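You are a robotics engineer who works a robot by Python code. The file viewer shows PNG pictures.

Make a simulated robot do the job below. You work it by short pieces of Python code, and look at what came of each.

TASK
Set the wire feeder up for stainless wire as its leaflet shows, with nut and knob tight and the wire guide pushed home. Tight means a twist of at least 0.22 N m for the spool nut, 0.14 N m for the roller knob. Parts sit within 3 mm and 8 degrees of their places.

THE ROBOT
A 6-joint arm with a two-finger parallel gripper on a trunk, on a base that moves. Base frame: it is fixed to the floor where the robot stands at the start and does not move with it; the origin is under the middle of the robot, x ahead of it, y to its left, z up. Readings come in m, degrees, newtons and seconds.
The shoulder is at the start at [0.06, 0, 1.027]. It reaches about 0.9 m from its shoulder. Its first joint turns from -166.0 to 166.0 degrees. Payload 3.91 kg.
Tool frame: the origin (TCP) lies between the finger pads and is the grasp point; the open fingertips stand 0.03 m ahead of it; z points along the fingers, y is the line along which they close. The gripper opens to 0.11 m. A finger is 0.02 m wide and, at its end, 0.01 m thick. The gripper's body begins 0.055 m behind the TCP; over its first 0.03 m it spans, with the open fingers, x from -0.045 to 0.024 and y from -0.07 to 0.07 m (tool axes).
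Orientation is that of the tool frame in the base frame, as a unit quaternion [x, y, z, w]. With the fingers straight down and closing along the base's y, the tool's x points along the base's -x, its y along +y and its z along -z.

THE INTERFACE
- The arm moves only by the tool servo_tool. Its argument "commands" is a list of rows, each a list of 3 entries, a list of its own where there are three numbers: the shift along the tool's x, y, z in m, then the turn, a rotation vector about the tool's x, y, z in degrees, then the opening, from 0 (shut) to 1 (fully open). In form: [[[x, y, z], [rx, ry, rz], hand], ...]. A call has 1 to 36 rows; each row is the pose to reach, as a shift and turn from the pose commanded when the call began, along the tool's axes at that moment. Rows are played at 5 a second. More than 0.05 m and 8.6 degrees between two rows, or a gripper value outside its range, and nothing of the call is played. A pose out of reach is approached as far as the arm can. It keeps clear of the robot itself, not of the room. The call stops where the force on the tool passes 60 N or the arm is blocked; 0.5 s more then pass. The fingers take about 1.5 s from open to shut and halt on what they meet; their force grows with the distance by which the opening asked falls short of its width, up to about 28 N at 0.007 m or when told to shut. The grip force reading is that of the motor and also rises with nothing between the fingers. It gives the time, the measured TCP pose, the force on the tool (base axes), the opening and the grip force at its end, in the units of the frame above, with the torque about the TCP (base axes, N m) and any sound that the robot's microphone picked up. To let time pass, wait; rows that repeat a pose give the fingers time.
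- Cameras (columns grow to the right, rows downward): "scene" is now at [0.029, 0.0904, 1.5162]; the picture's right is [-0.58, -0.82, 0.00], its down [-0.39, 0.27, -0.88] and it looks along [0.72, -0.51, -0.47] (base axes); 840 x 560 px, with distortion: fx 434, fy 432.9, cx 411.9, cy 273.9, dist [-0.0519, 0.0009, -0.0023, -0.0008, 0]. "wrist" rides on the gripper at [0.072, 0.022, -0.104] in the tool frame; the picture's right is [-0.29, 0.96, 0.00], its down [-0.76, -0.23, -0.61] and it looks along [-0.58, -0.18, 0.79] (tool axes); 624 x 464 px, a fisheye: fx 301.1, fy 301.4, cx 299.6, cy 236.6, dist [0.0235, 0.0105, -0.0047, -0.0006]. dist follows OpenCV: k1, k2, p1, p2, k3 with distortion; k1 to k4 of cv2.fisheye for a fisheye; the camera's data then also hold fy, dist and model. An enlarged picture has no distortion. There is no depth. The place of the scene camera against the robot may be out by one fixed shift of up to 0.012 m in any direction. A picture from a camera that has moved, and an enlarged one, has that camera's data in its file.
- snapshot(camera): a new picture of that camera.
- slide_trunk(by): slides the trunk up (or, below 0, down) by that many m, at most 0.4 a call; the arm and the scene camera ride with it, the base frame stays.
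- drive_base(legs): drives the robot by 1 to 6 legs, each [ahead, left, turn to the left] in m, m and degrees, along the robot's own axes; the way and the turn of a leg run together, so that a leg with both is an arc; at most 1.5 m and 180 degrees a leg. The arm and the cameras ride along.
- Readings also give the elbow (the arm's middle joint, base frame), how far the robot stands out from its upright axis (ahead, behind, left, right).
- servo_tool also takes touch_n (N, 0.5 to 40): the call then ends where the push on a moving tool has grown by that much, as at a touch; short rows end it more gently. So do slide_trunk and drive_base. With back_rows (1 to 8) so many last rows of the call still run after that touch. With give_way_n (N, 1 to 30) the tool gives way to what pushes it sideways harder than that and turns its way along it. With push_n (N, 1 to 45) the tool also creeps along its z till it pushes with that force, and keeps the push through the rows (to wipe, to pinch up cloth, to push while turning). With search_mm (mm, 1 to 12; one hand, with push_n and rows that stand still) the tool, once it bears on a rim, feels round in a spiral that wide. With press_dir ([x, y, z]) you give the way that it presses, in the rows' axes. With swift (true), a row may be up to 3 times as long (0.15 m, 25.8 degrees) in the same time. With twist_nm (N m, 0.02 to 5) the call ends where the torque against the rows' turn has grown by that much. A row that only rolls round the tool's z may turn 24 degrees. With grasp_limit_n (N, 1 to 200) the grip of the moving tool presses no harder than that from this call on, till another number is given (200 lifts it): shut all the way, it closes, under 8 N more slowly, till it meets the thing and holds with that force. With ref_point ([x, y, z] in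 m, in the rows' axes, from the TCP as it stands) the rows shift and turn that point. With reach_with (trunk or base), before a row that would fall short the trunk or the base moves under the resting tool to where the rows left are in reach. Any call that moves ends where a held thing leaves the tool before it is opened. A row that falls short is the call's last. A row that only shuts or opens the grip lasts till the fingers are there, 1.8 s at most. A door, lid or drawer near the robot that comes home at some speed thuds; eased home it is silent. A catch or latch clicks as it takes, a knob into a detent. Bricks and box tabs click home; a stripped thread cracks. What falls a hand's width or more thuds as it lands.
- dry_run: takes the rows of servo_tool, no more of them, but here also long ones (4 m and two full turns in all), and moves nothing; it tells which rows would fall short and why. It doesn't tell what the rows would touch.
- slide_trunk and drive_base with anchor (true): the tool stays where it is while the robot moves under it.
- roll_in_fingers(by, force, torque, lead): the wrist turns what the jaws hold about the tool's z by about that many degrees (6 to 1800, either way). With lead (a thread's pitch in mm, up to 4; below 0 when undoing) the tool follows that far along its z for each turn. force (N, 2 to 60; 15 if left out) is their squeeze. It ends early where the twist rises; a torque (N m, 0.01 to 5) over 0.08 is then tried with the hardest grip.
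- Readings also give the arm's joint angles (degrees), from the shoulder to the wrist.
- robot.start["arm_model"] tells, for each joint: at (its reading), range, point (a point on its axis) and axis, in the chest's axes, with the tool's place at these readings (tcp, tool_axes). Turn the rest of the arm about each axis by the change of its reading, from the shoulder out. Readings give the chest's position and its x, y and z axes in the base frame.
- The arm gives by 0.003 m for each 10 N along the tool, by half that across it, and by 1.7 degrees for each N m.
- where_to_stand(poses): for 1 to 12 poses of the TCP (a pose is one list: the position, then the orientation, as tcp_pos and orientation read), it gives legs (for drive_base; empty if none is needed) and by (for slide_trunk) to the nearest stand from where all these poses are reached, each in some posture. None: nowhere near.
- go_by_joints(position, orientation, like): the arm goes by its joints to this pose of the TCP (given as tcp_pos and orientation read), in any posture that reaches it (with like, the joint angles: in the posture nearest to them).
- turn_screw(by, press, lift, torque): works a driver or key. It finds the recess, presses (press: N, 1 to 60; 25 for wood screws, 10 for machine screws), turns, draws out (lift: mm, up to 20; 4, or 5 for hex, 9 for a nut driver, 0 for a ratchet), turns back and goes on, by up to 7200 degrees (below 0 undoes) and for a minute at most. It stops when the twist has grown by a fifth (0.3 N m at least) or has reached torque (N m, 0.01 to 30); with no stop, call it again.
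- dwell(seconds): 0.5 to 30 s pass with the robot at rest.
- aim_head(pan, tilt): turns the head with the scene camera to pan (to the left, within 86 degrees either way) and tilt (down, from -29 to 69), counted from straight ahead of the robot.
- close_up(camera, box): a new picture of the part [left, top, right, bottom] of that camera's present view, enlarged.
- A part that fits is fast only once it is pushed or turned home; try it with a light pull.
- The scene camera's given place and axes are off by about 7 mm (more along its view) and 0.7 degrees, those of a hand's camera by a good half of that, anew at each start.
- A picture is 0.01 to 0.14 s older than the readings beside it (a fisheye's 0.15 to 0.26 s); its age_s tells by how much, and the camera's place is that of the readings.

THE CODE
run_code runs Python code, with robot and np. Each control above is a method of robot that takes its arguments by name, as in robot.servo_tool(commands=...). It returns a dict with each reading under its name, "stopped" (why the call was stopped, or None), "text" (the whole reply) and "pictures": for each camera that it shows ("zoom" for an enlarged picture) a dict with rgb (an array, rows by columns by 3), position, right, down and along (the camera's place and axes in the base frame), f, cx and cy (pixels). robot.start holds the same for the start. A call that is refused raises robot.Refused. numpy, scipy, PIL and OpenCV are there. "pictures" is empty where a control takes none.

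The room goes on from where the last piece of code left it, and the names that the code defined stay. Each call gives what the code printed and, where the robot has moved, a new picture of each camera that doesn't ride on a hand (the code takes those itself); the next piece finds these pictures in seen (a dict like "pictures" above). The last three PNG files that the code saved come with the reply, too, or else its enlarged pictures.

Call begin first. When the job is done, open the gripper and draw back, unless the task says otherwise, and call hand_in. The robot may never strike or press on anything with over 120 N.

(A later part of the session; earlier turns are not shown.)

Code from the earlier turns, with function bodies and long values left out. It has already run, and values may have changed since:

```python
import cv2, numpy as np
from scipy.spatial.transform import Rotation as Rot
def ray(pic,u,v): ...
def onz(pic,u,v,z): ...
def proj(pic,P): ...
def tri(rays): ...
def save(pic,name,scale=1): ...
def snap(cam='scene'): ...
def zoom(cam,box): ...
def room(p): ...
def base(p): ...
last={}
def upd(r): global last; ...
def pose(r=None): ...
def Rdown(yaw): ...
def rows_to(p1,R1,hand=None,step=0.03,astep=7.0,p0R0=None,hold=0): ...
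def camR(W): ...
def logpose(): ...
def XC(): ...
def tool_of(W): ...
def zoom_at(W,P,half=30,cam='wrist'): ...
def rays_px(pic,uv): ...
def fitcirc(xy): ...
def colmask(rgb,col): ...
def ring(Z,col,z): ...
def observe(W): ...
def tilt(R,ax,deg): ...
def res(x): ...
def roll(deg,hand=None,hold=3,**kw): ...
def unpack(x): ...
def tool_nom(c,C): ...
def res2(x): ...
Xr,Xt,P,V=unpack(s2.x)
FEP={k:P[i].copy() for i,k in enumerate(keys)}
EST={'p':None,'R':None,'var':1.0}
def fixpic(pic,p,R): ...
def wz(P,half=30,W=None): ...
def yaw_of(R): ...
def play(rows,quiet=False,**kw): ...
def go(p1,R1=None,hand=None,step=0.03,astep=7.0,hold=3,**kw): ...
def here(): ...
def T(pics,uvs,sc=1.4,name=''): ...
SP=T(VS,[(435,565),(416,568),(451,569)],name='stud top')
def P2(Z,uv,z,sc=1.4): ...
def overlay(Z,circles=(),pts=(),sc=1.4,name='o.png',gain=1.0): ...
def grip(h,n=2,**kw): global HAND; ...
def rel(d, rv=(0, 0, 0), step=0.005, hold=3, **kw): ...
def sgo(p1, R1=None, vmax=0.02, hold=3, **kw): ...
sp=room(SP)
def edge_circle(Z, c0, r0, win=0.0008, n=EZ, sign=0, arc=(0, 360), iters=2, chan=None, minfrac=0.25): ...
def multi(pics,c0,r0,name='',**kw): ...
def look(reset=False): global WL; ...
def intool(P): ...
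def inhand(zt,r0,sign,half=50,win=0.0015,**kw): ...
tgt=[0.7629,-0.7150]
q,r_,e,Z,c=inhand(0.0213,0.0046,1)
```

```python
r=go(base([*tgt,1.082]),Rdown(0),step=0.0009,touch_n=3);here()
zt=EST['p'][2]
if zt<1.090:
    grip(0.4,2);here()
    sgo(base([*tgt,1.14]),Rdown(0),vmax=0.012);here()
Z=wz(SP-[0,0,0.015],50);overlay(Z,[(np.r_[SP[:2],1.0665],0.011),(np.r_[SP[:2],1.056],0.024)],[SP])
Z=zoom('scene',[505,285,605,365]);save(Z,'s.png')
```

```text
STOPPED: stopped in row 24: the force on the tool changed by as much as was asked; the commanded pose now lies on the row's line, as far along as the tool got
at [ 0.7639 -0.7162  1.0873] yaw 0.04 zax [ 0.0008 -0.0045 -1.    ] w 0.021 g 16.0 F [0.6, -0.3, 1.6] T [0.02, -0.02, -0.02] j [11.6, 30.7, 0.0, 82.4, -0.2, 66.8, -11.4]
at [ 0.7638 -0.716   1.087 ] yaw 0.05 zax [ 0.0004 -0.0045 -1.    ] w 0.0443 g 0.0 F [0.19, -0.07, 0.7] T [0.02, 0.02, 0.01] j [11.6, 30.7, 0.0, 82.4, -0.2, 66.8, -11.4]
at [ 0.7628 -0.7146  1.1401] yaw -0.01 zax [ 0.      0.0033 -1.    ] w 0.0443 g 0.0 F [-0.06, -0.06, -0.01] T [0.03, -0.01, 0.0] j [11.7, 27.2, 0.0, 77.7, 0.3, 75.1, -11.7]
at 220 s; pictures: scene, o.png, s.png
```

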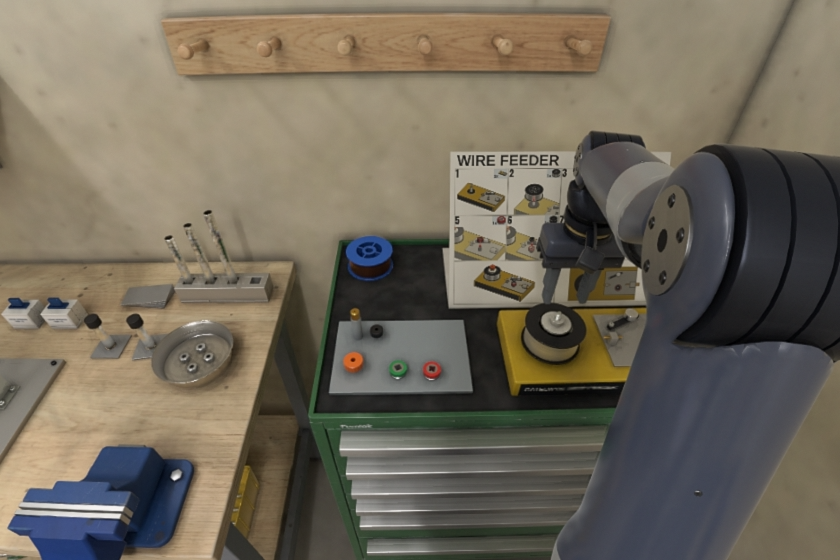

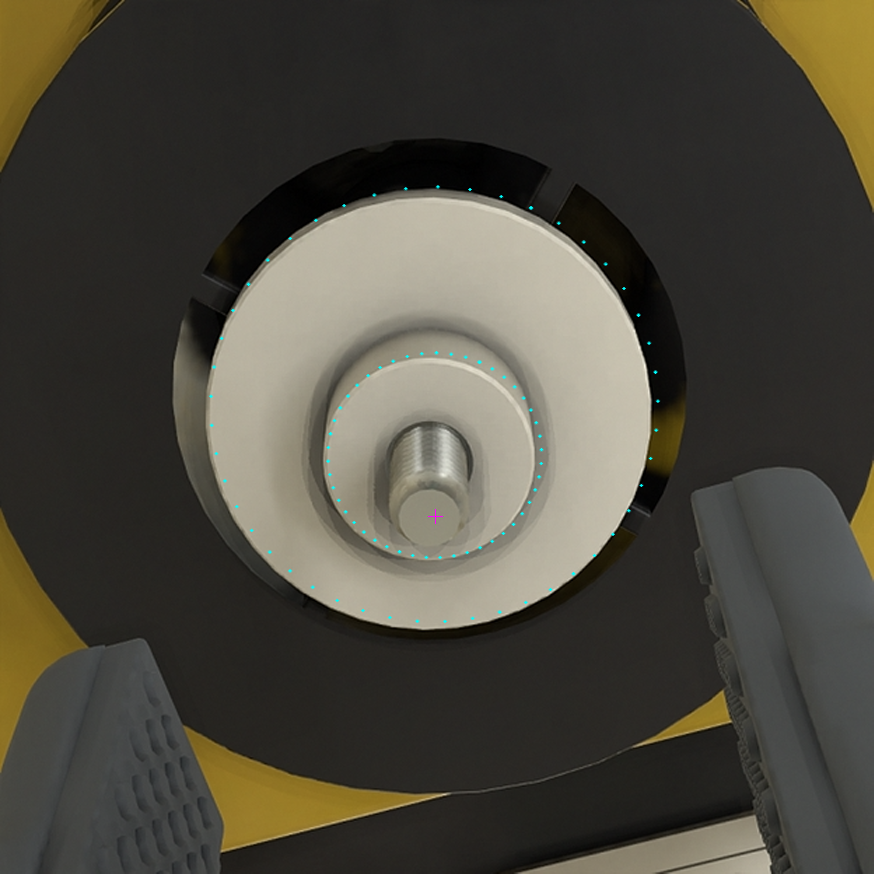

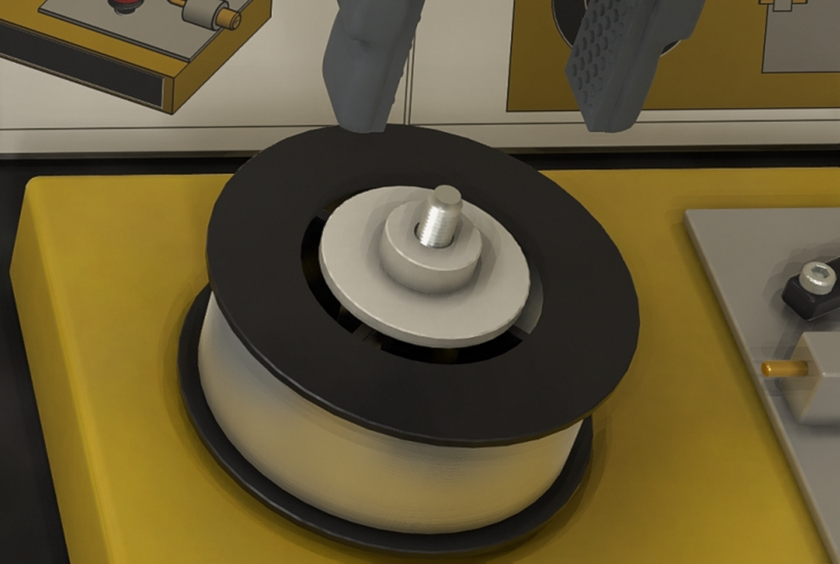

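```python
HAND=0.5
NU=FEP['nut'].copy();n_=room(NU)
sgo(base([0.75,-0.55,1.14]),Rdown(0),vmax=0.035)
sgo(base([n_[0],n_[1],1.10]),Rdown(0),vmax=0.03);here()
Z=wz(NU,45);q=ring(Z,'nut',NU[2]);print(room(q[0]),q[1:])
if np.linalg.norm(q[0]-NU)<0.003:
    sgo(base([n_[0],n_[1],1.03]),Rdown(0),vmax=0.012);here()
    Z=wz(NU,60);c,r_,e=edge_circle(Z,NU,0.0044,sign=1,win=0.0015,iters=3);print(room(c),r_,e,intool(c))
overlay(Z,[(np.r_[EST['p'][:2],NU[2]],0.0044),(np.r_[EST['p'][:2],NU[2]],0.018)])
Z=zoom('scene',[325,300,405,380]);save(Z,'s.png')
```

```text
at [ 0.7408 -0.3759  1.1002] yaw -0.01 zax [ 0.0001  0.0002 -1.    ] w 0.055 g 0.1 F [0.04, 0.05, -0.13] T [0.02, -0.01, 0.01] j [-30.0, 34.7, 0.0, 73.6, 0.0, 71.6, 30.1]
[ 0.7408 -0.3766  0.9876] (np.float64(0.004430521351026242), 4.262333717802702e-05)
at [ 0.7404 -0.3757  1.0302] yaw -0.01 zax [ 0.0001 -0.     -1.    ] w 0.055 g 0.0 F [0.15, -0.28, 0.17] T [0.0, 0.04, 0.01] j [-30.1, 39.9, 0.0, 78.6, 0.0, 61.4, 30.2]
[ 0.7415 -0.3762  0.9876] 0.004374577538013658 3.652460386293698e-05 [-0.0011 -0.0005  0.0426]
at 228 s; pictures: scene, o.png, s.png
```

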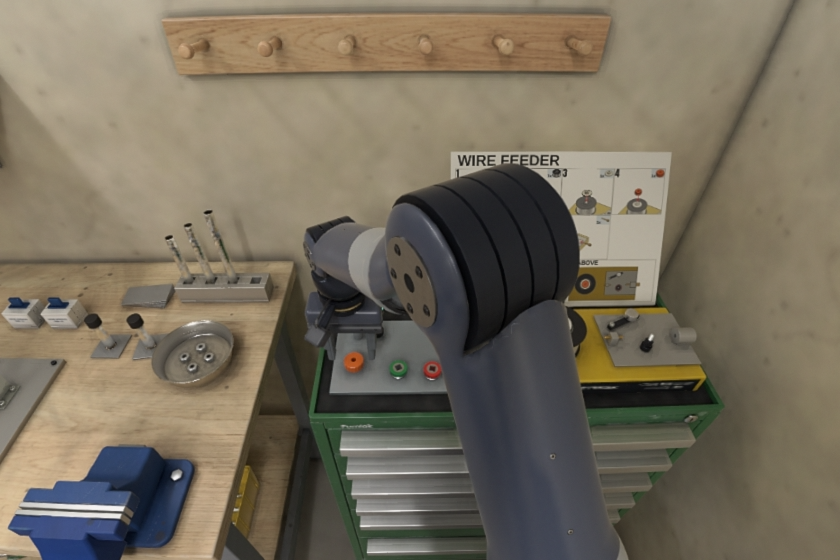

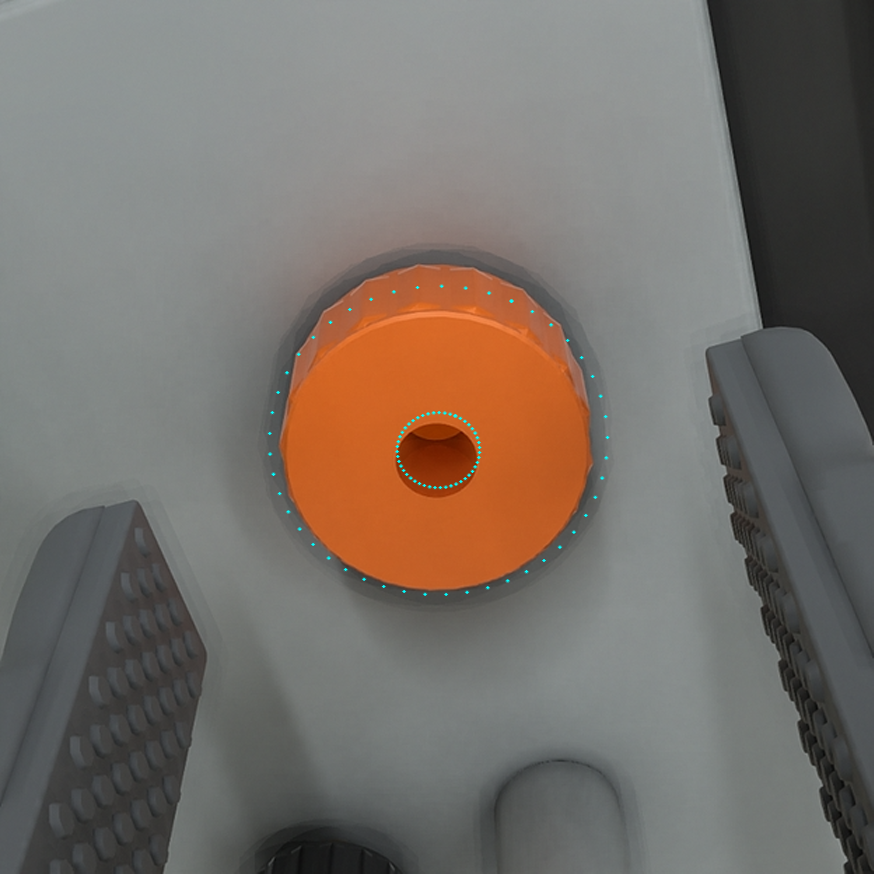

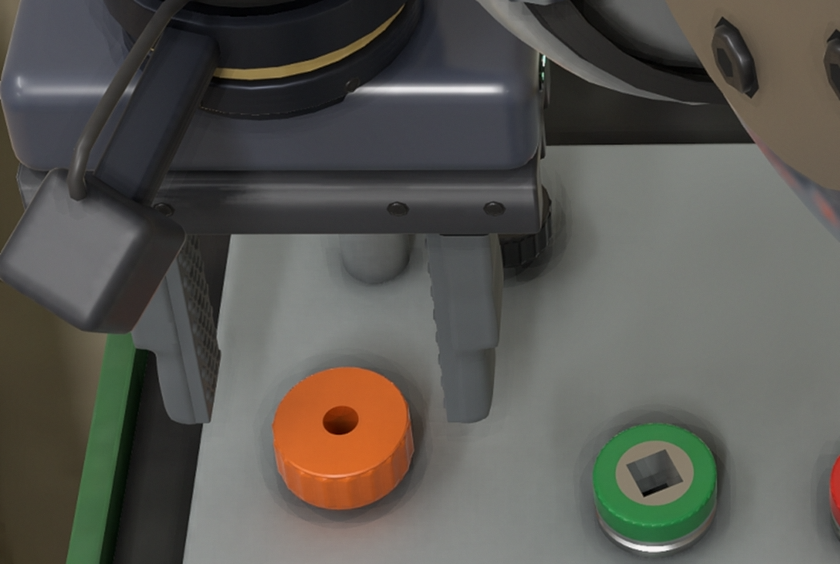

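```python
def roll(deg,hold=3,step=15,**kw):
    n=max(1,int(np.ceil(abs(deg)/step)))
    assert abs(last['joint angles'][6]+deg)<168
    rows=[[[0,0,0],[0,0,deg*i/n],float(HAND)] for i in range(1,n+1)]
    return play(rows+[rows[-1]]*hold,**kw)
def toolray(q):
    d=q-Xt;return Xt.copy(),d/np.linalg.norm(d)
def two_roll(qs,angs):
    # qs: in-tool points (any depth) seen at roll angles angs (about tool z, relative to the present pose)
    rs=[]
    for q,a in zip(qs,angs):
        o,d=toolray(q);Rz=Rot.from_euler('z',a,degrees=True).as_matrix();rs.append((Rz@o,Rz@d))
    return tri(rs)
HAND=0.45
r=go(base([0.7410,-0.3762,1.001]),Rdown(0),step=0.004,touch_n=3);here()
q0,r_,e,Z,c=inhand(0.0134,0.0044,1,win=0.002);print(q0,r_,e);y0=yaw_of(EST['R'])
roll(-90,touch_n=5);here()
q1,r_,e,Z,c=inhand(0.0134,0.0044,1,win=0.002);print(q1,r_,e)
print(two_roll([q0,q1],[90,0]))
overlay(Z,[(c,r_)])
```

```text
at [ 0.741  -0.376   1.0012] yaw -0.02 zax [-0.0004 -0.0009 -1.    ] w 0.049 g 0.0 F [-0.03, -0.08, -0.34] T [0.01, -0.03, 0.01] j [-30.0, 42.7, 0.0, 79.7, 0.0, 57.7, 30.1]
[ 0.0002 -0.0001  0.0134] 0.004361289577371651 1.7149880201894835e-05
at [ 0.7411 -0.3758  1.0013] yaw 90.15 zax [ 0.0004 -0.0013 -1.    ] w 0.049 g 0.0 F [0.18, -0.4, 0.22] T [-0.01, -0.02, 0.04] j [-30.0, 42.6, 0.0, 79.7, -0.1, 57.5, -60.2]
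[-0.0002  0.      0.0134] 0.004361248633694488 1.8953602419682887e-05
(array([0.    , 0.0002, 0.0132]), [0.00015003089986221247, 0.00015003089986221092])
at 232 s; pictures: scene, o.png
```

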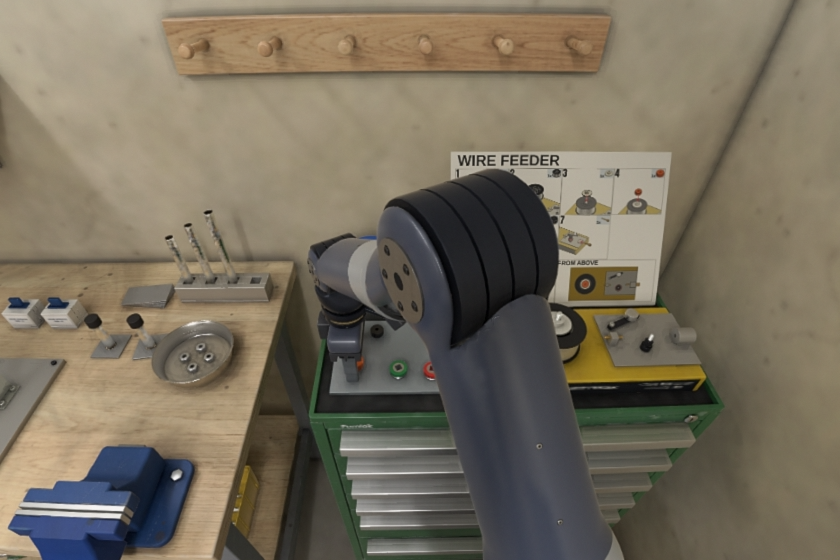

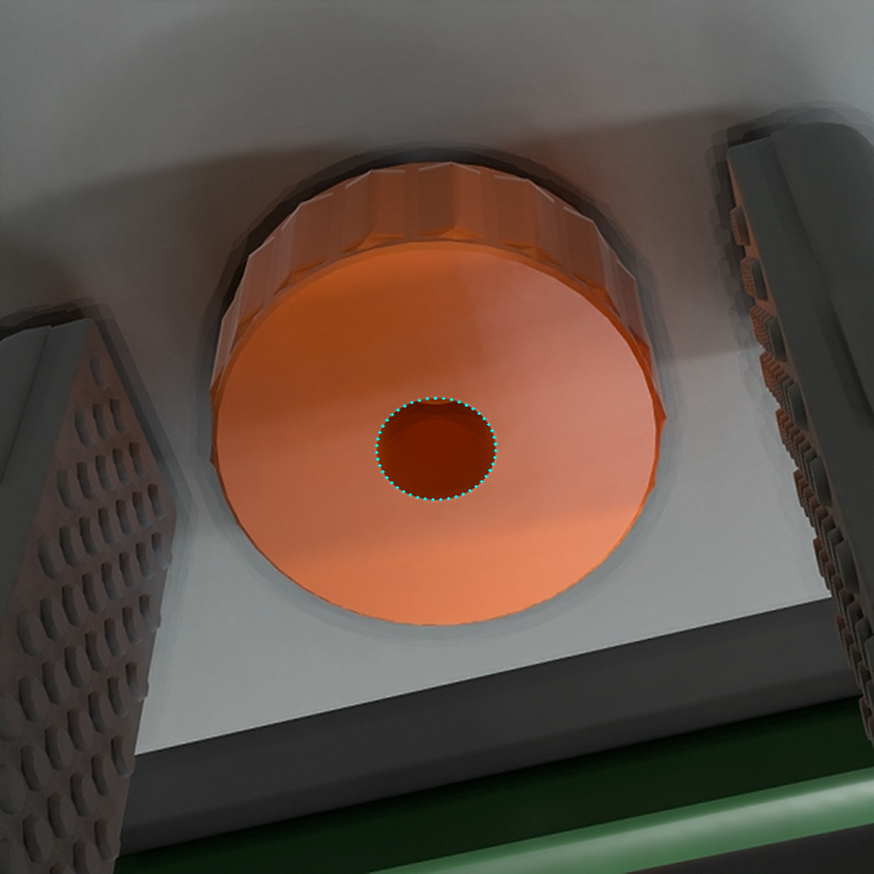

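```python
grip(0.0,3,grasp_limit_n=28);here()
rel([0,0,0.03],step=0.005);here()
q,r_,e,Z,c=inhand(0.0134,0.0044,1,win=0.002);print(q,r_,e);overlay(Z,[(c,r_)],name='z.png')
if last['width']>0.028:
    sgo(base([0.72,-0.39,1.14]),Rdown(90),vmax=0.025)
    sgo(base([sp[0],sp[1]+0.06,1.14]),Rdown(90),vmax=0.03)
    sgo(base([sp[0],sp[1]+0.024,1.122]),Rdown(90),vmax=0.008);here()
    Z=wz(SP,40);overlay(Z,[(SP,0.003),(np.r_[SP[:2],1.066],0.011)],[SP])
    c,r_,e=edge_circle(Z,np.r_[SP[:2],1.066],0.011,win=0.0008,arc=(180,360));print(room(c),r_,e)
    print(inhand(0.0134,0.0044,1,win=0.002)[:3])
```

```text
at [ 0.741  -0.3759  1.0012] yaw 90.20 zax [-0.0004 -0.0033 -1.    ] w 0.0325 g 28.1 F [-0.23, 0.03, 0.14] T [-0.02, 0.01, -0.01] j [-30.0, 42.7, 0.0, 79.7, -0.1, 57.6, -60.1]
at [ 0.741  -0.3759  1.0314] yaw 90.23 zax [-0.0006 -0.0031 -1.    ] w 0.0325 g 28.1 F [-0.11, -0.04, -0.23] T [-0.02, 0.01, 0.0] j [-30.0, 40.0, 0.0, 78.2, -0.1, 61.9, -60.1]
[-0.0004 -0.0001  0.0134] 0.004398100248462032 1.7347688307464785e-05
at [ 0.7629 -0.691   1.1218] yaw 89.94 zax [-0.0006  0.0001 -1.    ] w 0.0325 g 28.7 F [-0.06, -0.31, -0.44] T [0.02, 0.0, -0.04] j [8.8, 27.9, 0.0, 80.2, 0.1, 71.9, -98.6]
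[ 0.7625 -0.7151  1.066 ] 0.0106695258748488 0.00011056338519614956
(array([-0.0004, -0.0001,  0.0134]), np.float64(0.004398537163060184), 1.7707338252987613e-05)
at 244 s; pictures: scene, z.png, o.png
```

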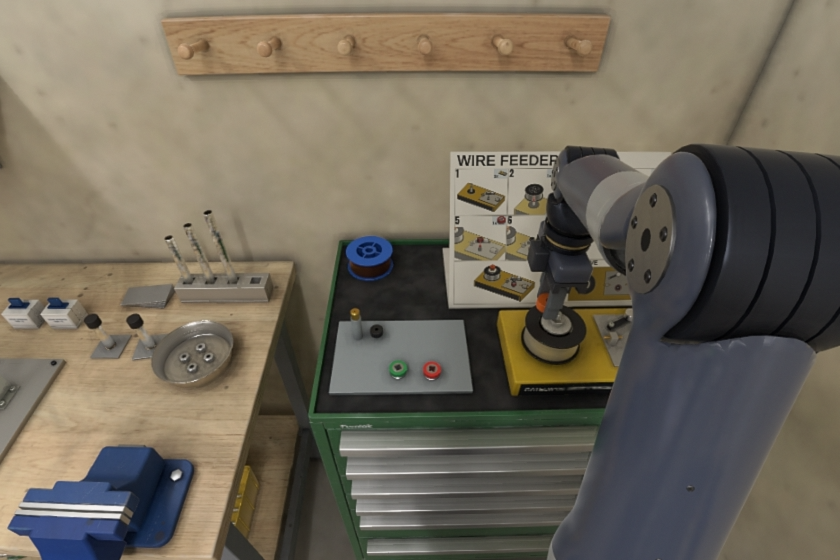

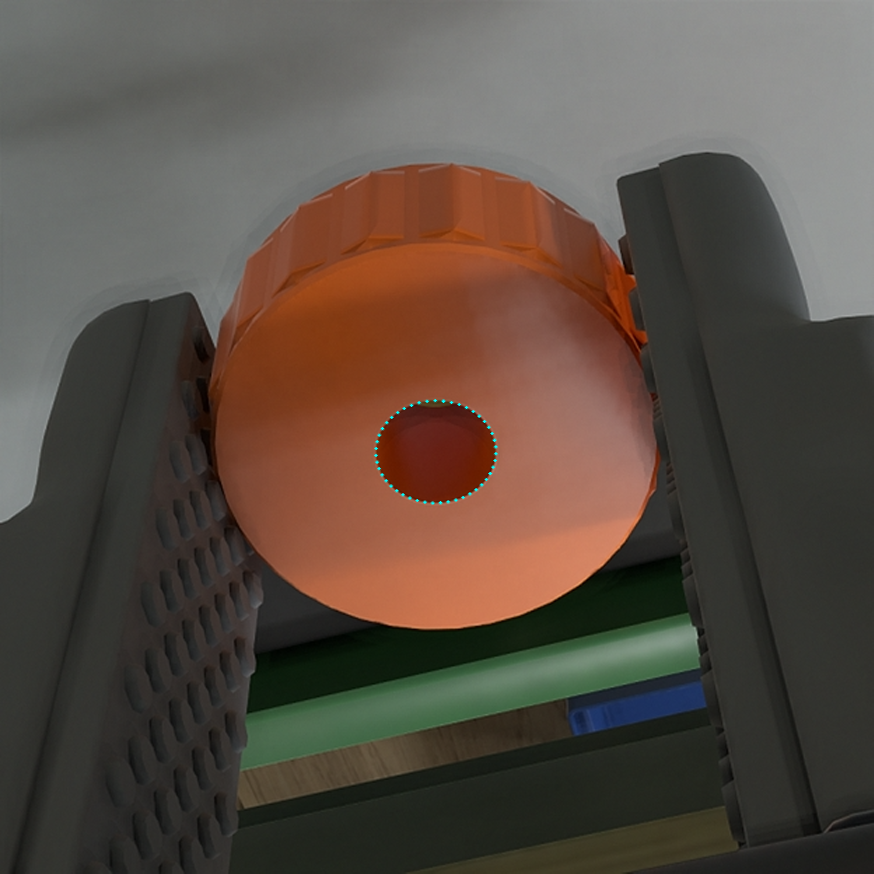

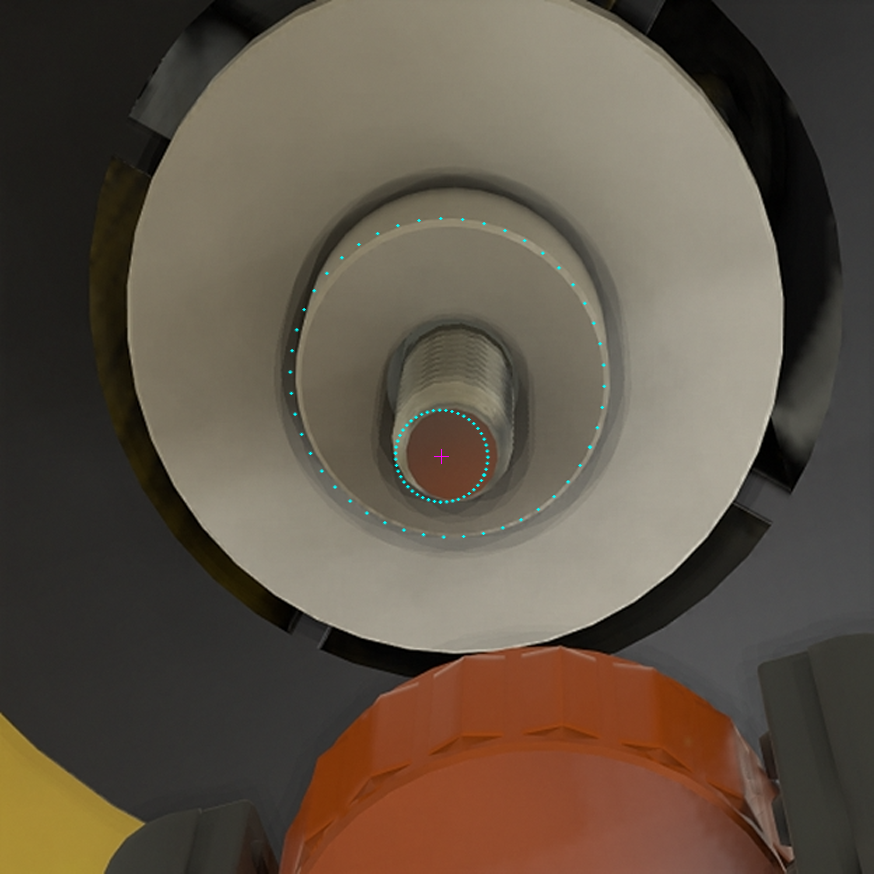

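```python
st=P2(Z,[(451,454)],SP[2])[0];print(st)
tgt=[st[0],st[1]-0.0002]
sgo(base([*tgt,1.121]),Rdown(90),vmax=0.008);here()
r=go(base([*tgt,1.105]),Rdown(90),step=0.0006,touch_n=3);here();print(r['text'][-300:])
q,r_,e,Z,c=inhand(0.0134,0.0044,1,half=60);print(q,r_,e);overlay(Z,[(np.r_[base(st)[:2],1.056],0.024)])
Z=zoom('scene',[505,275,605,355]);save(Z,'s.png')
```

```text
[ 0.7619 -0.7148  1.0807]
at [ 0.7618 -0.7152  1.1209] yaw 89.97 zax [-0.0003  0.0013 -1.    ] w 0.0325 g 28.5 F [0.14, 0.02, -0.37] T [0.0, 0.0, 0.0] j [11.8, 28.4, 0.0, 79.7, 0.1, 71.9, -101.7]
at [ 0.7621 -0.7147  1.1049] yaw 89.95 zax [ 0.0014  0.0005 -1.    ] w 0.0324 g 28.0 F [2.0, -0.99, -1.15] T [-0.03, -0.07, -0.01] j [11.7, 29.4, 0.0, 81.2, 0.1, 69.4, -101.5]
0, -70.0]
trunk travel left (down, up): [-0.565, 0.025]
robot x, y, heading: [0.3402, -0.5754, 9.2]
stands out: [0.564, 0.296, 0.296, 0.296]
chest position: [0.3467, -0.5759, 1.1254]
chest axes: [[0.9875, 0.1576, -0.001], [-0.1576, 0.9875, -0.0001], [0.0009, 0.0003, 1.0]]
head pan, tilt: [0.0, 42.0]
[-0.0002 -0.      0.0134] 0.004382374369099639 2.7457468057434517e-05
at 252 s; pictures: scene, o.png, s.png
```

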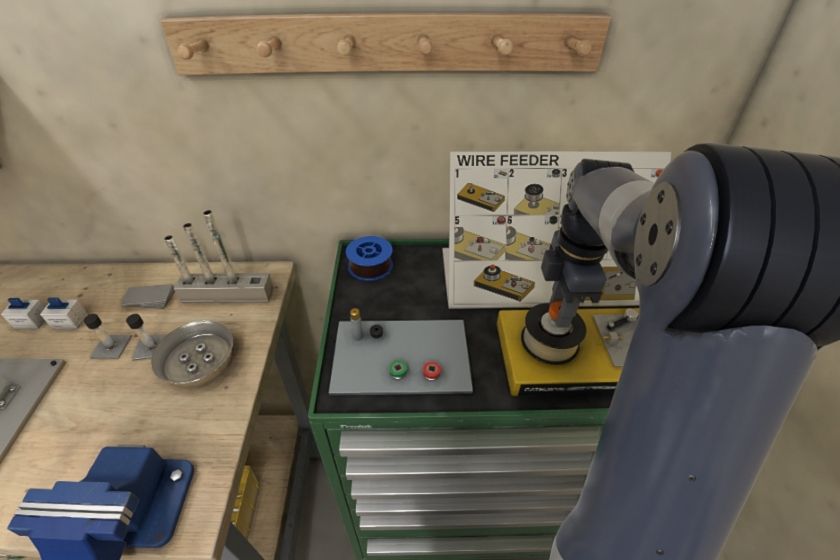

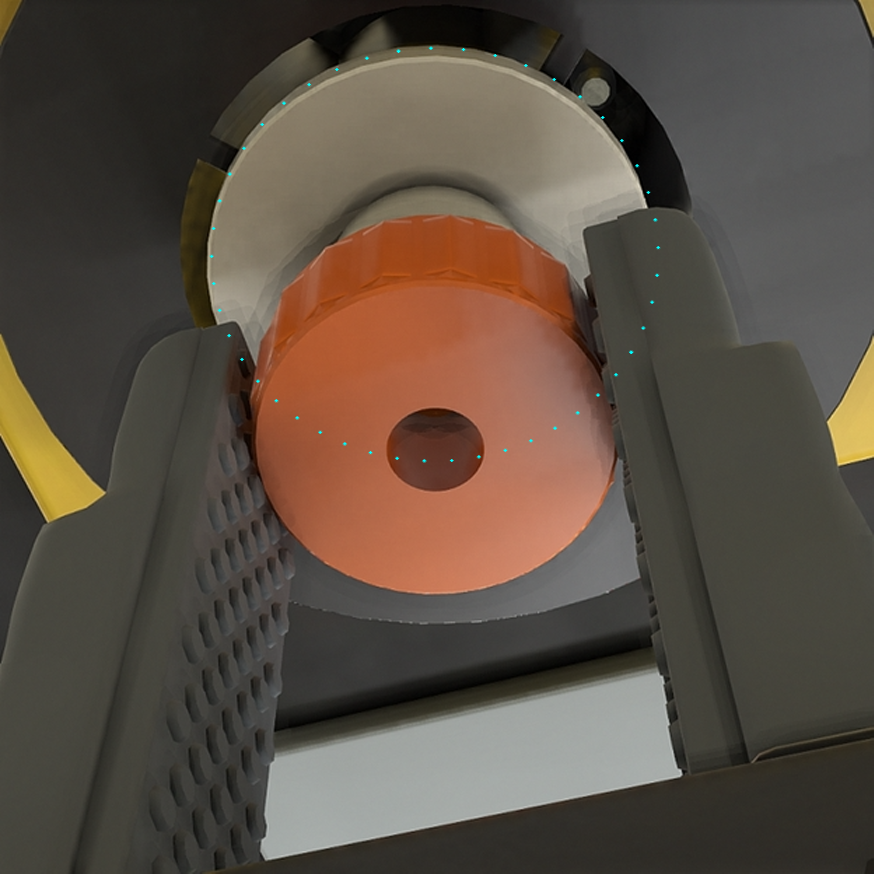

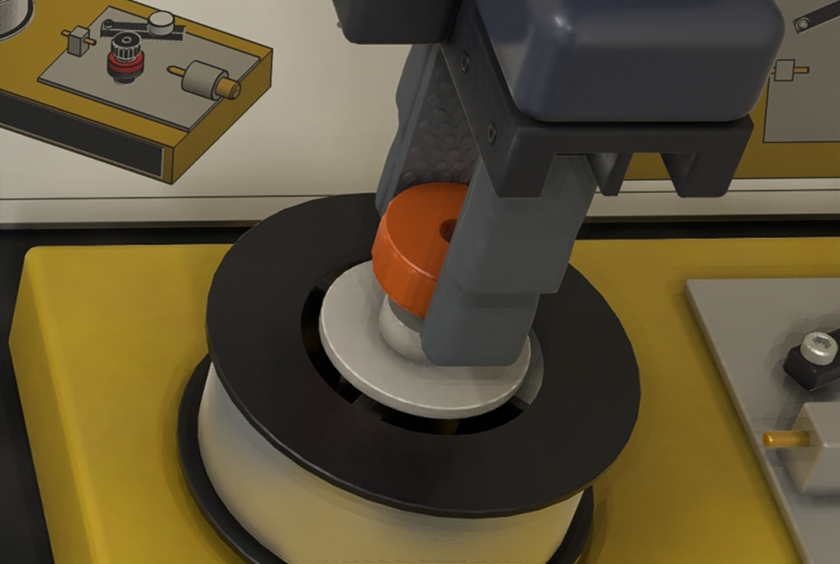

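```python
def ft(n=3):
    F=[];Tq=[]
    for i in range(n):
        r=upd(robot.dwell(seconds=0.5));F.append(r['mean force']);Tq.append(r['ft_torque'])
    F=room(np.mean(F,0));Tq=room(np.mean(Tq,0));print('F',np.round(F,2),'T',np.round(Tq,3));return F,Tq
ft(2)
rel([0.0004,-0.0002,0]);here();ft(2)
r=rel([0,0,-0.005],step=0.0003,touch_n=3);here();print(r['text'][-200:]);ft(2)
q,r_,e,Z,c=inhand(0.0134,0.0044,1,half=60);print(q,r_,e);overlay(Z)
```

```text
F [ 2.01 -1.31 -1.36] T [-0.077 -0.069 -0.015]
at [ 0.7625 -0.7147  1.1048] yaw 89.94 zax [ 0.0012  0.0008 -1.    ] w 0.0324 g 28.1 F [1.14, -0.73, -1.39] T [-0.05, -0.05, -0.05] j [11.7, 29.4, 0.0, 81.1, 0.1, 69.4, -101.6]
F [ 0.59 -1.   -1.25] T [-0.073 -0.044 -0.01 ]
STOPPED: stopped in row 5: the force on the tool changed by as much as was asked; the commanded pose now lies on the row's line, as far along as the tool got
at [ 0.7619 -0.7142  1.1052] yaw 89.94 zax [-0.0002  0.0012 -1.    ] w 0.0324 g 28.0 F [1.1, 2.4, 1.0] T [0.01, 0.01, 0.04] j [11.8, 29.5, 0.0, 81.0, 0.1, 69.5, -101.7]
 [0.0007, 0.0006, 1.0]]
head pan, tilt: [0.0, 42.0]
stopped in row 5: the force on the tool changed by as much as was asked; the commanded pose now lies on the row's line, as far along as the tool got
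F [0.84 2.55 1.62] T [-0.011  0.093  0.07 ]
[-0.0002 -0.      0.0134] 0.004378274898315888 2.903986450194938e-05
at 257 s; pictures: scene, o.png
```

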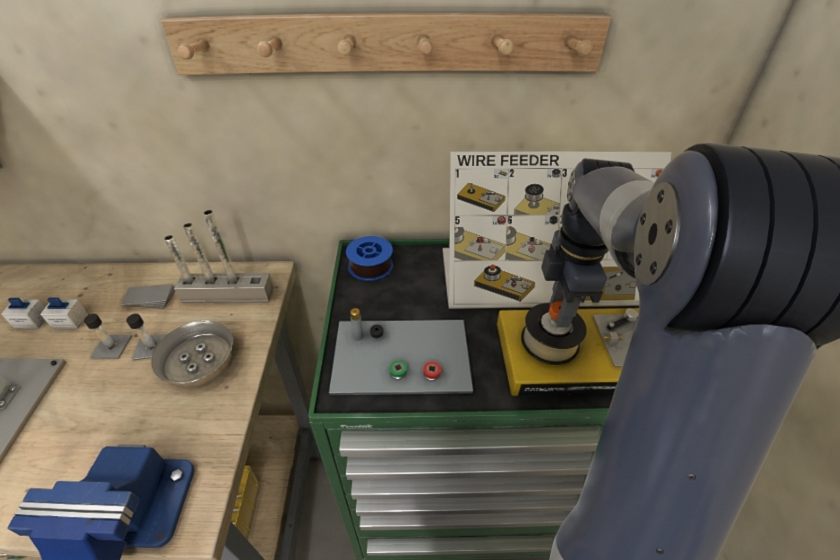

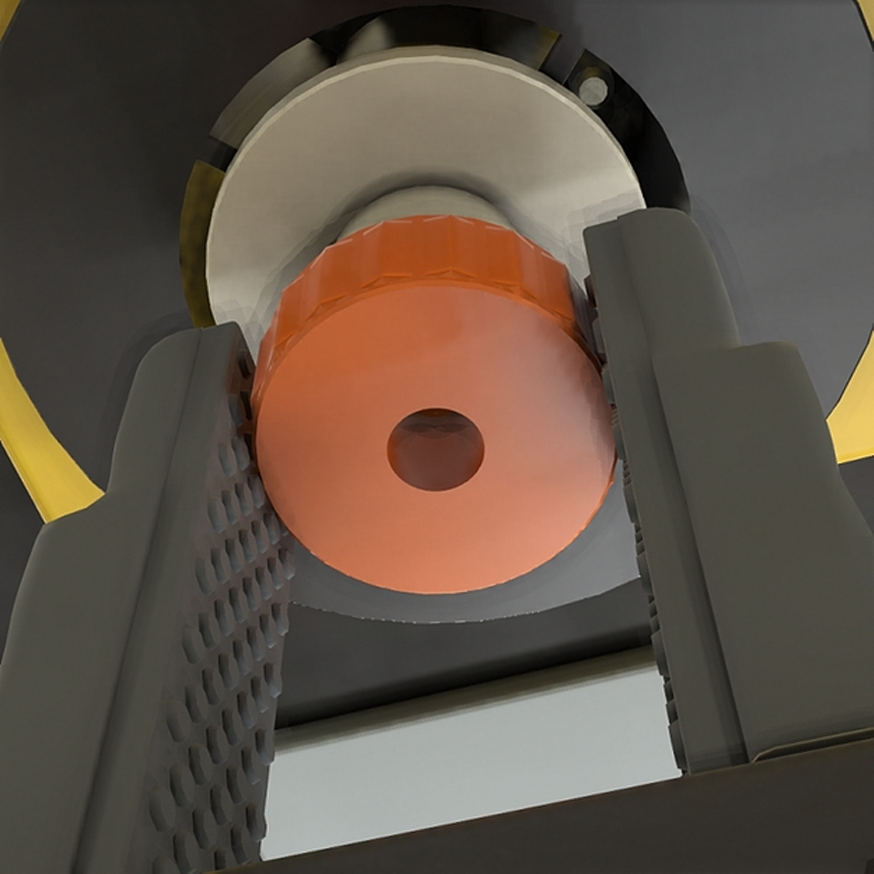

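```python
def screw(deg,lead,step=10,hold=2,dz=0,**kw):
    n=max(1,int(np.ceil(abs(deg)/step)))
    assert abs(last['joint angles'][6]+deg)<168
    rows=[[[0,0,(lead*deg/360*1e-3+dz)*i/n],[0,0,deg*i/n],float(HAND)] for i in range(1,n+1)]
    r=play(rows+[rows[-1]]*hold,**kw)
    extra=[l for l in r['text'].split('\n') if 'sound' in l or 'heard' in l or 'click' in l or 'crack' in l]
    if extra: print(extra)
    return r
rel([0,0.0003,0]);ft(2)
for i in range(2):
    r=screw(90,1.25,twist_nm=0.15);here();ft(2)
    if r['stopped']: break
q,r_,e,Z,c=inhand(0.0134,0.0044,1,half=60);print(q,r_,e);overlay(Z)
```

```text
F [1.27 2.35 2.  ] T [0.066 0.162 0.035]
at [ 0.762  -0.7139  1.1043] yaw -0.02 zax [ 0.0002  0.0029 -1.    ] w 0.0324 g 28.0 F [0.58, -1.2, 1.27] T [-0.02, -0.05, 0.03] j [11.7, 29.4, 0.0, 81.2, 0.2, 69.3, -11.7]
F [ 0.84 -0.77  1.44] T [-0.012 -0.013 -0.05 ]
at [ 0.7622 -0.714   1.104 ] yaw -89.91 zax [ 0.0022  0.0002 -1.    ] w 0.0324 g 28.1 F [1.03, -0.09, 1.14] T [0.01, -0.03, -0.01] j [11.6, 29.4, 0.0, 81.3, 0.0, 69.1, 78.3]
F [ 0.65 -1.08  1.24] T [ 0.002 -0.021 -0.035]
[-0.0002  0.      0.0134] 0.004381722612535163 3.4450083303500556e-05
at 266 s; pictures: scene, o.png
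```

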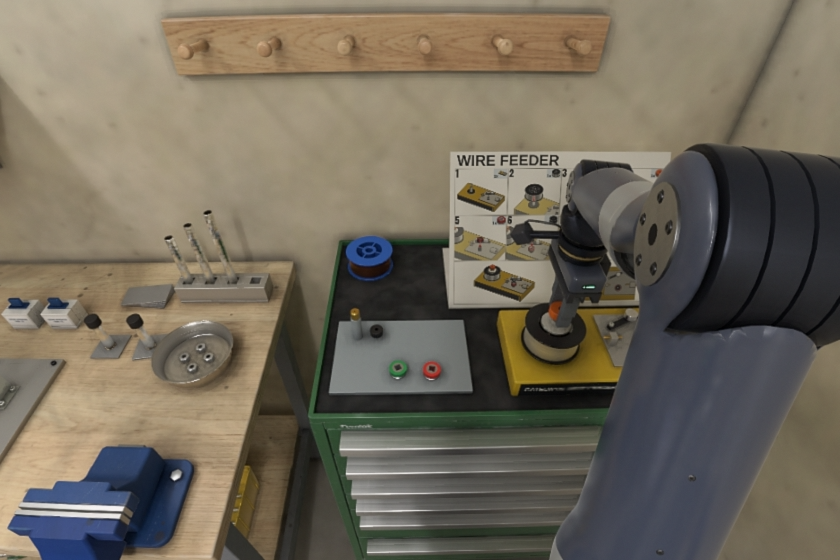

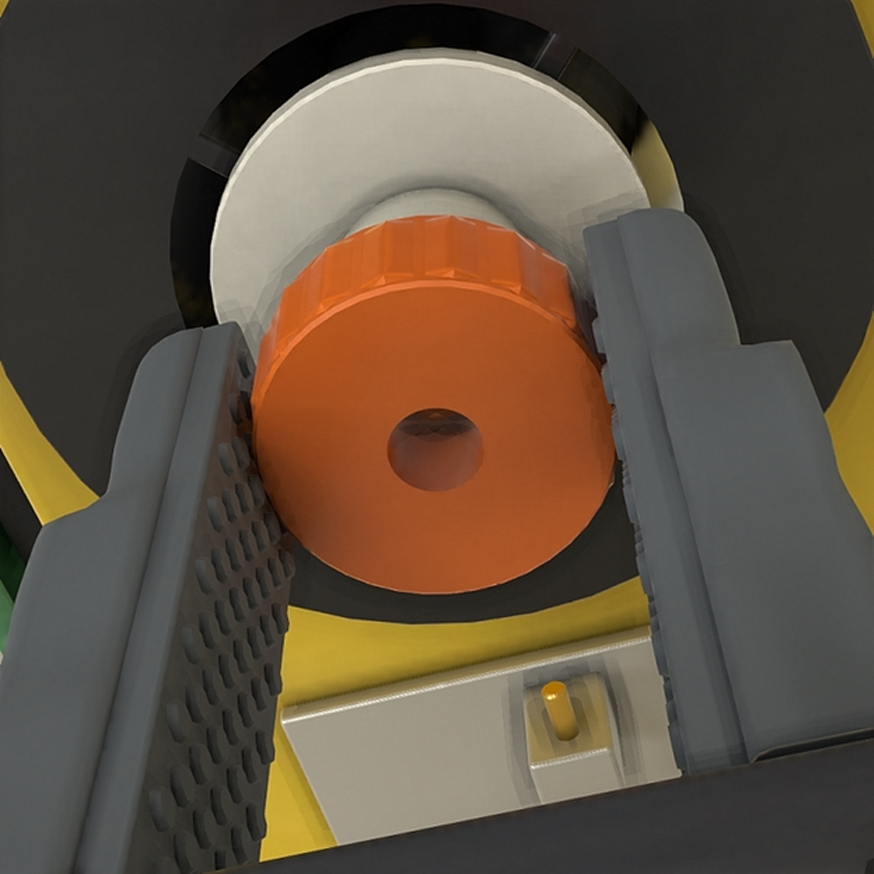

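```python
def stroke(openw,lead,back=200,fwd=200,tw=0.1,lim=22):
    grip(openw/0.11,2)
    roll(-back,step=22,hold=2)
    grip(0.0,3,grasp_limit_n=lim)
    r=screw(fwd,lead,step=8,twist_nm=tw);here();return r
r=screw(50,1.25,twist_nm=0.1);here()
for i in range(3):
    r=stroke(0.044,1.25,240,240)
    if r['stopped']: break
ft(2)
q,r_,e,Z,c=inhand(0.0134,0.0044,1,half=60);print(q,r_,e);overlay(Z)
```

```text
at [ 0.7622 -0.7143  1.1039] yaw -139.86 zax [ 0.0017 -0.0008 -1.    ] w 0.0324 g 27.6 F [0.32, 2.37, -1.5] T [0.0, -0.03, -0.04] j [11.6, 29.5, 0.0, 81.2, -0.1, 69.2, 128.4]
at [ 0.7624 -0.7149  1.1033] yaw -139.90 zax [ 0.001  -0.0023 -1.    ] w 0.0306 g 19.8 F [0.62, -0.82, -0.09] T [-0.04, -0.07, -0.02] j [11.6, 29.5, 0.0, 81.3, -0.1, 69.1, 128.5]
at [ 0.762  -0.7148  1.1025] yaw -140.04 zax [ 0.0012 -0.0006 -1.    ] w 0.0329 g 21.7 F [-1.94, -0.74, 1.64] T [0.0, 0.01, 0.0] j [11.7, 29.6, 0.0, 81.3, 0.0, 69.1, 128.5]
at [ 0.7621 -0.7148  1.1014] yaw -139.89 zax [-0.0004 -0.0005 -1.    ] w 0.0326 g 22.3 F [0.13, -0.58, -0.26] T [-0.02, 0.0, -0.01] j [11.6, 29.6, 0.0, 81.4, -0.1, 68.9, 128.3]
F [ 0.21 -0.46 -0.27] T [-0.011 -0.039 -0.015]
[ 0.0003 -0.      0.0134] 0.004368693617286177 3.551894075595995e-05
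at 303 s; pictures: scene, o.png
```

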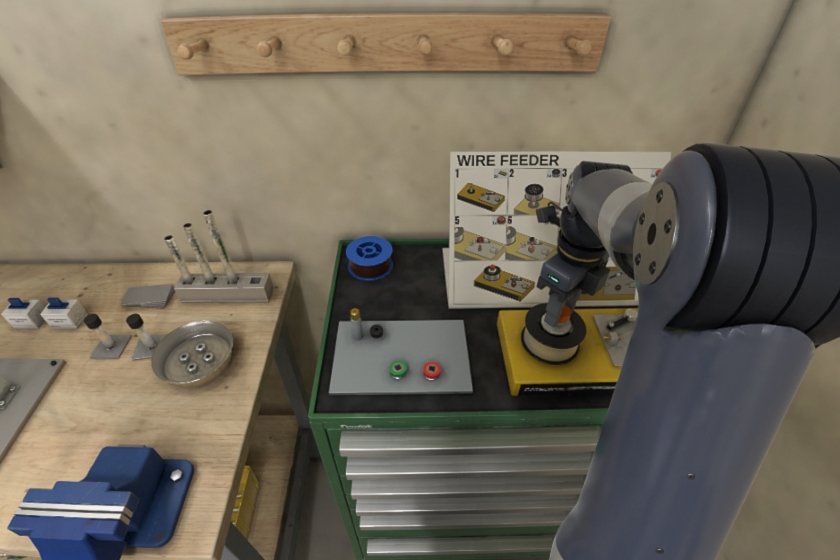

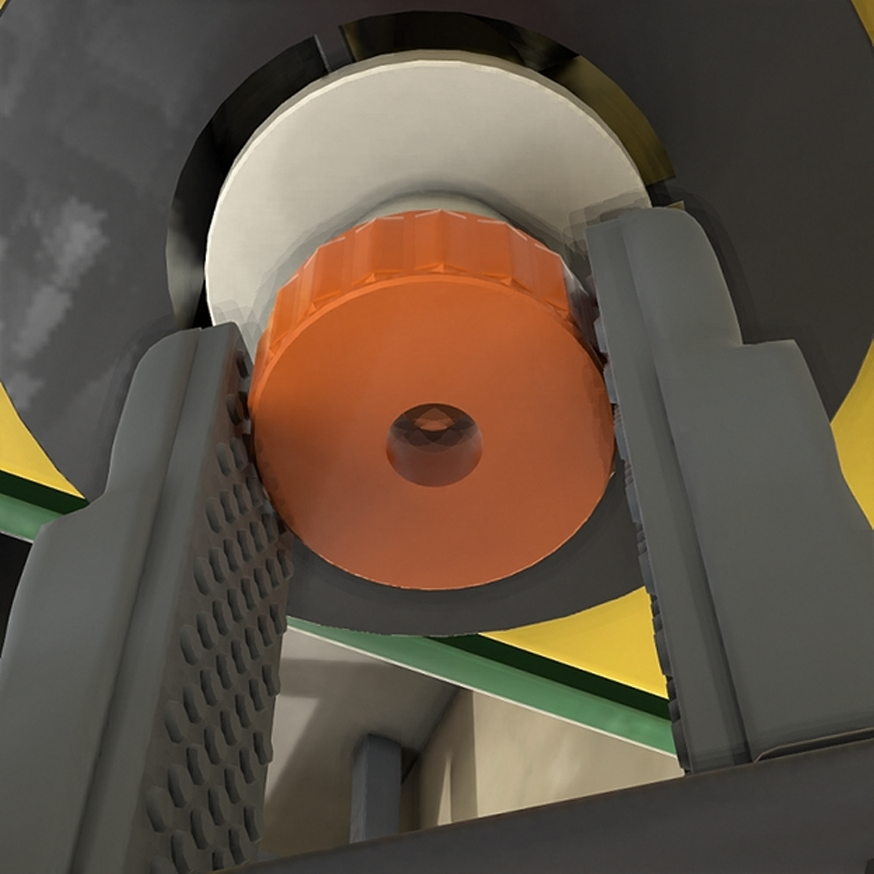

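```python
def stroke(openw,lead,back=200,tw=0.1,lim=28,step=4):
    grip(openw/0.11,2)
    roll(-back,step=22,hold=2)
    grip(0.0,3,grasp_limit_n=lim)
    done=0
    while done<back-1:
        a=min(step*30,back-done)
        r=screw(a,lead,step=step,twist_nm=tw);done+=a;here()
        if r['stopped'] or abs(r['ft_torque'][2])>tw: return True
    return False
for i in range(3):
    if stroke(0.044,1.25,240): break
print(last['text'][-250:])
ft(3)
q,r_,e,Z,c=inhand(0.0134,0.0044,1,half=60);print(q,r_,e);overlay(Z)
```

```text
at [ 0.762  -0.7147  1.1012] yaw -19.77 zax [ 0.0022 -0.0006 -1.    ] w 0.0307 g 28.0 F [3.48, 0.81, 0.98] T [0.05, 0.05, 0.02] j [11.6, 29.6, 0.0, 81.4, -0.1, 68.8, 8.1]
at [ 0.7618 -0.7147  1.1006] yaw -139.74 zax [ 0.0006 -0.0011 -1.    ] w 0.0307 g 27.6 F [1.64, -0.65, 1.62] T [0.0, 0.03, -0.01] j [11.7, 29.6, 0.0, 81.4, -0.1, 68.9, 128.2]
at [ 0.7618 -0.7144  1.1004] yaw -19.89 zax [ 0.0046 -0.0018 -1.    ] w 0.0327 g 28.4 F [3.52, 0.94, 1.53] T [-0.17, -0.03, 0.0] j [11.7, 29.6, 0.0, 81.6, 0.0, 68.5, 8.3]
STOPPED: stopped in row 28: the torque grew by the amount asked; the commanded pose is now the measured one
at [ 0.7615 -0.7159  1.0996] yaw -127.22 zax [ 0.0006 -0.0011 -1.    ] w 0.0324 g 28.4 F [2.2, -1.1, 0.1] T [0.04, -0.02, 0.0] j [11.7, 29.7, 0.0, 81.6, -0.1, 68.7, 115.7]
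sition: [0.3478, -0.5757, 1.125]
chest axes: [[0.9875, 0.1577, -0.0009], [-0.1577, 0.9875, -0.0001], [0.0008, 0.0002, 1.0]]
head pan, tilt: [0.0, 42.0]
stopped in row 28: the torque grew by the amount asked; the commanded pose is now the measured one
F [ 0.81 -1.59  0.15] T [ 0.065  0.003 -0.037]
[0.0008 0.0001 0.0134] 0.004346558874537584 3.816683844338694e-05
at 341 s; pictures: scene, o.png
```

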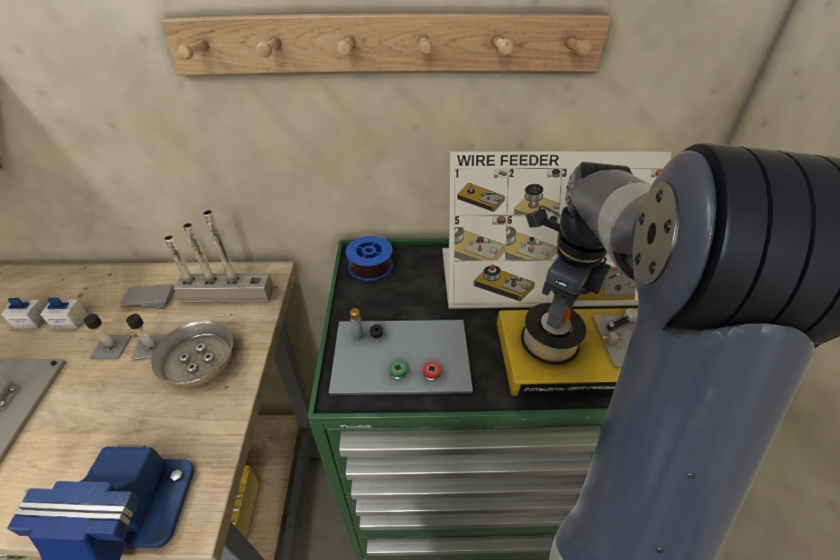

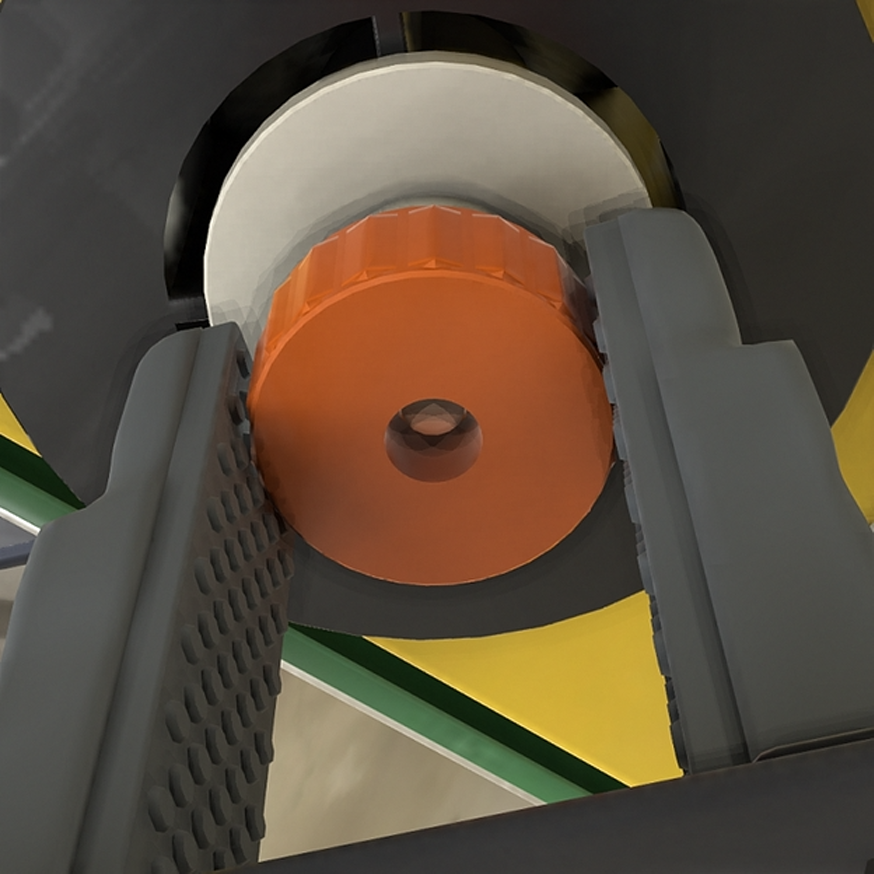

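```python
grip(0.4,2)
roll(-130,step=22);here()
q0,r_,e,Z,c=inhand(0.0134,0.0044,1);print(q0,r_)
roll(-90,step=22);here()
q1,r_,e,Z,c=inhand(0.0134,0.0044,1);print(q1,r_)
qq,e=two_roll([q0,q1],[90,0]);print(qq,e)
F0,T0=ft(4)
d=EST['R']@np.array([qq[0],qq[1],0]);go(EST['p']+d)
grip(0.0,3,grasp_limit_n=200);here();ft(2)
for i in range(8):
    r=screw(2,1.25,step=1,hold=3);F,Tq=ft(2);print('   yaw %.1f'%yaw_of(EST['R']),r['ft_torque'])
    if Tq[2]-T0[2]>0.27: break
```

```text
at [ 0.7616 -0.7156  1.0998] yaw 2.99 zax [-0.0021 -0.0023 -1.    ] w 0.044 g 0.0 F [-0.18, -0.18, -0.08] T [0.01, 0.0, 0.01] j [11.6, 29.8, 0.0, 81.5, -0.1, 68.8, -14.5]
[-0.0003  0.0003  0.0134] 0.004321983965329971
at [ 0.7617 -0.7153  1.0999] yaw 92.95 zax [-0.0021 -0.0034 -1.    ] w 0.044 g 0.1 F [0.17, -0.12, -0.11] T [-0.04, -0.02, -0.03] j [11.5, 29.7, 0.0, 81.6, -0.2, 68.8, -104.3]
[ 0.0008 -0.0006  0.0134] 0.004363834680183076
[-0.0001 -0.001   0.0147] [0.00010914869795589907, 0.00010914869795589414]
F [-0.16 -0.1  -0.28] T [ 0.016 -0.01  -0.005]
at [ 0.7625 -0.7147  1.0996] yaw 92.90 zax [-0.0037 -0.0047 -1.    ] w 0.0319 g 27.9 F [-0.79, -0.61, 0.78] T [0.0, 0.01, -0.04] j [11.5, 29.9, 0.0, 81.2, -0.3, 69.0, -104.1]
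F [-1.18 -1.01  1.3 ] T [-0.029  0.01  -0.015]
F [-2.45 -1.19  1.18] T [0.007 0.009 0.055]
   yaw 91.1 [-0.02, 0.02, 0.07]
F [-2.65 -0.79  1.03] T [ 0.054 -0.105 -0.02 ]
   yaw 89.0 [0.01, 0.01, -0.02]
F [-2.85 -0.75  1.24] T [ 0.007 -0.021 -0.045]
   yaw 86.9 [0.01, 0.02, -0.02]
F [-2.66 -0.79 -0.26] T [ 0.052 -0.089  0.015]
   yaw 85.0 [-0.01, -0.06, 0.13]
F [-3.   -0.95  0.06] T [ 0.06 -0.04  0.05]
   yaw 83.1 [0.02, -0.04, 0.09]
F [-2.72 -0.76 -0.12] T [ 0.013 -0.048  0.06 ]
   yaw 81.1 [0.0, -0.08, 0.1]
F [-2.7  -0.88  0.05] T [ 0.069 -0.046  0.06 ]
   yaw 79.1 [0.04, -0.07, 0.06]
F [-2.67  1.46  0.26] T [ 0.012 -0.022  0.055]
   yaw 77.1 [0.01, -0.07, 0.1]
at 367 s; pictures: scene, 499_zoom.png, 502_zoom.png
```

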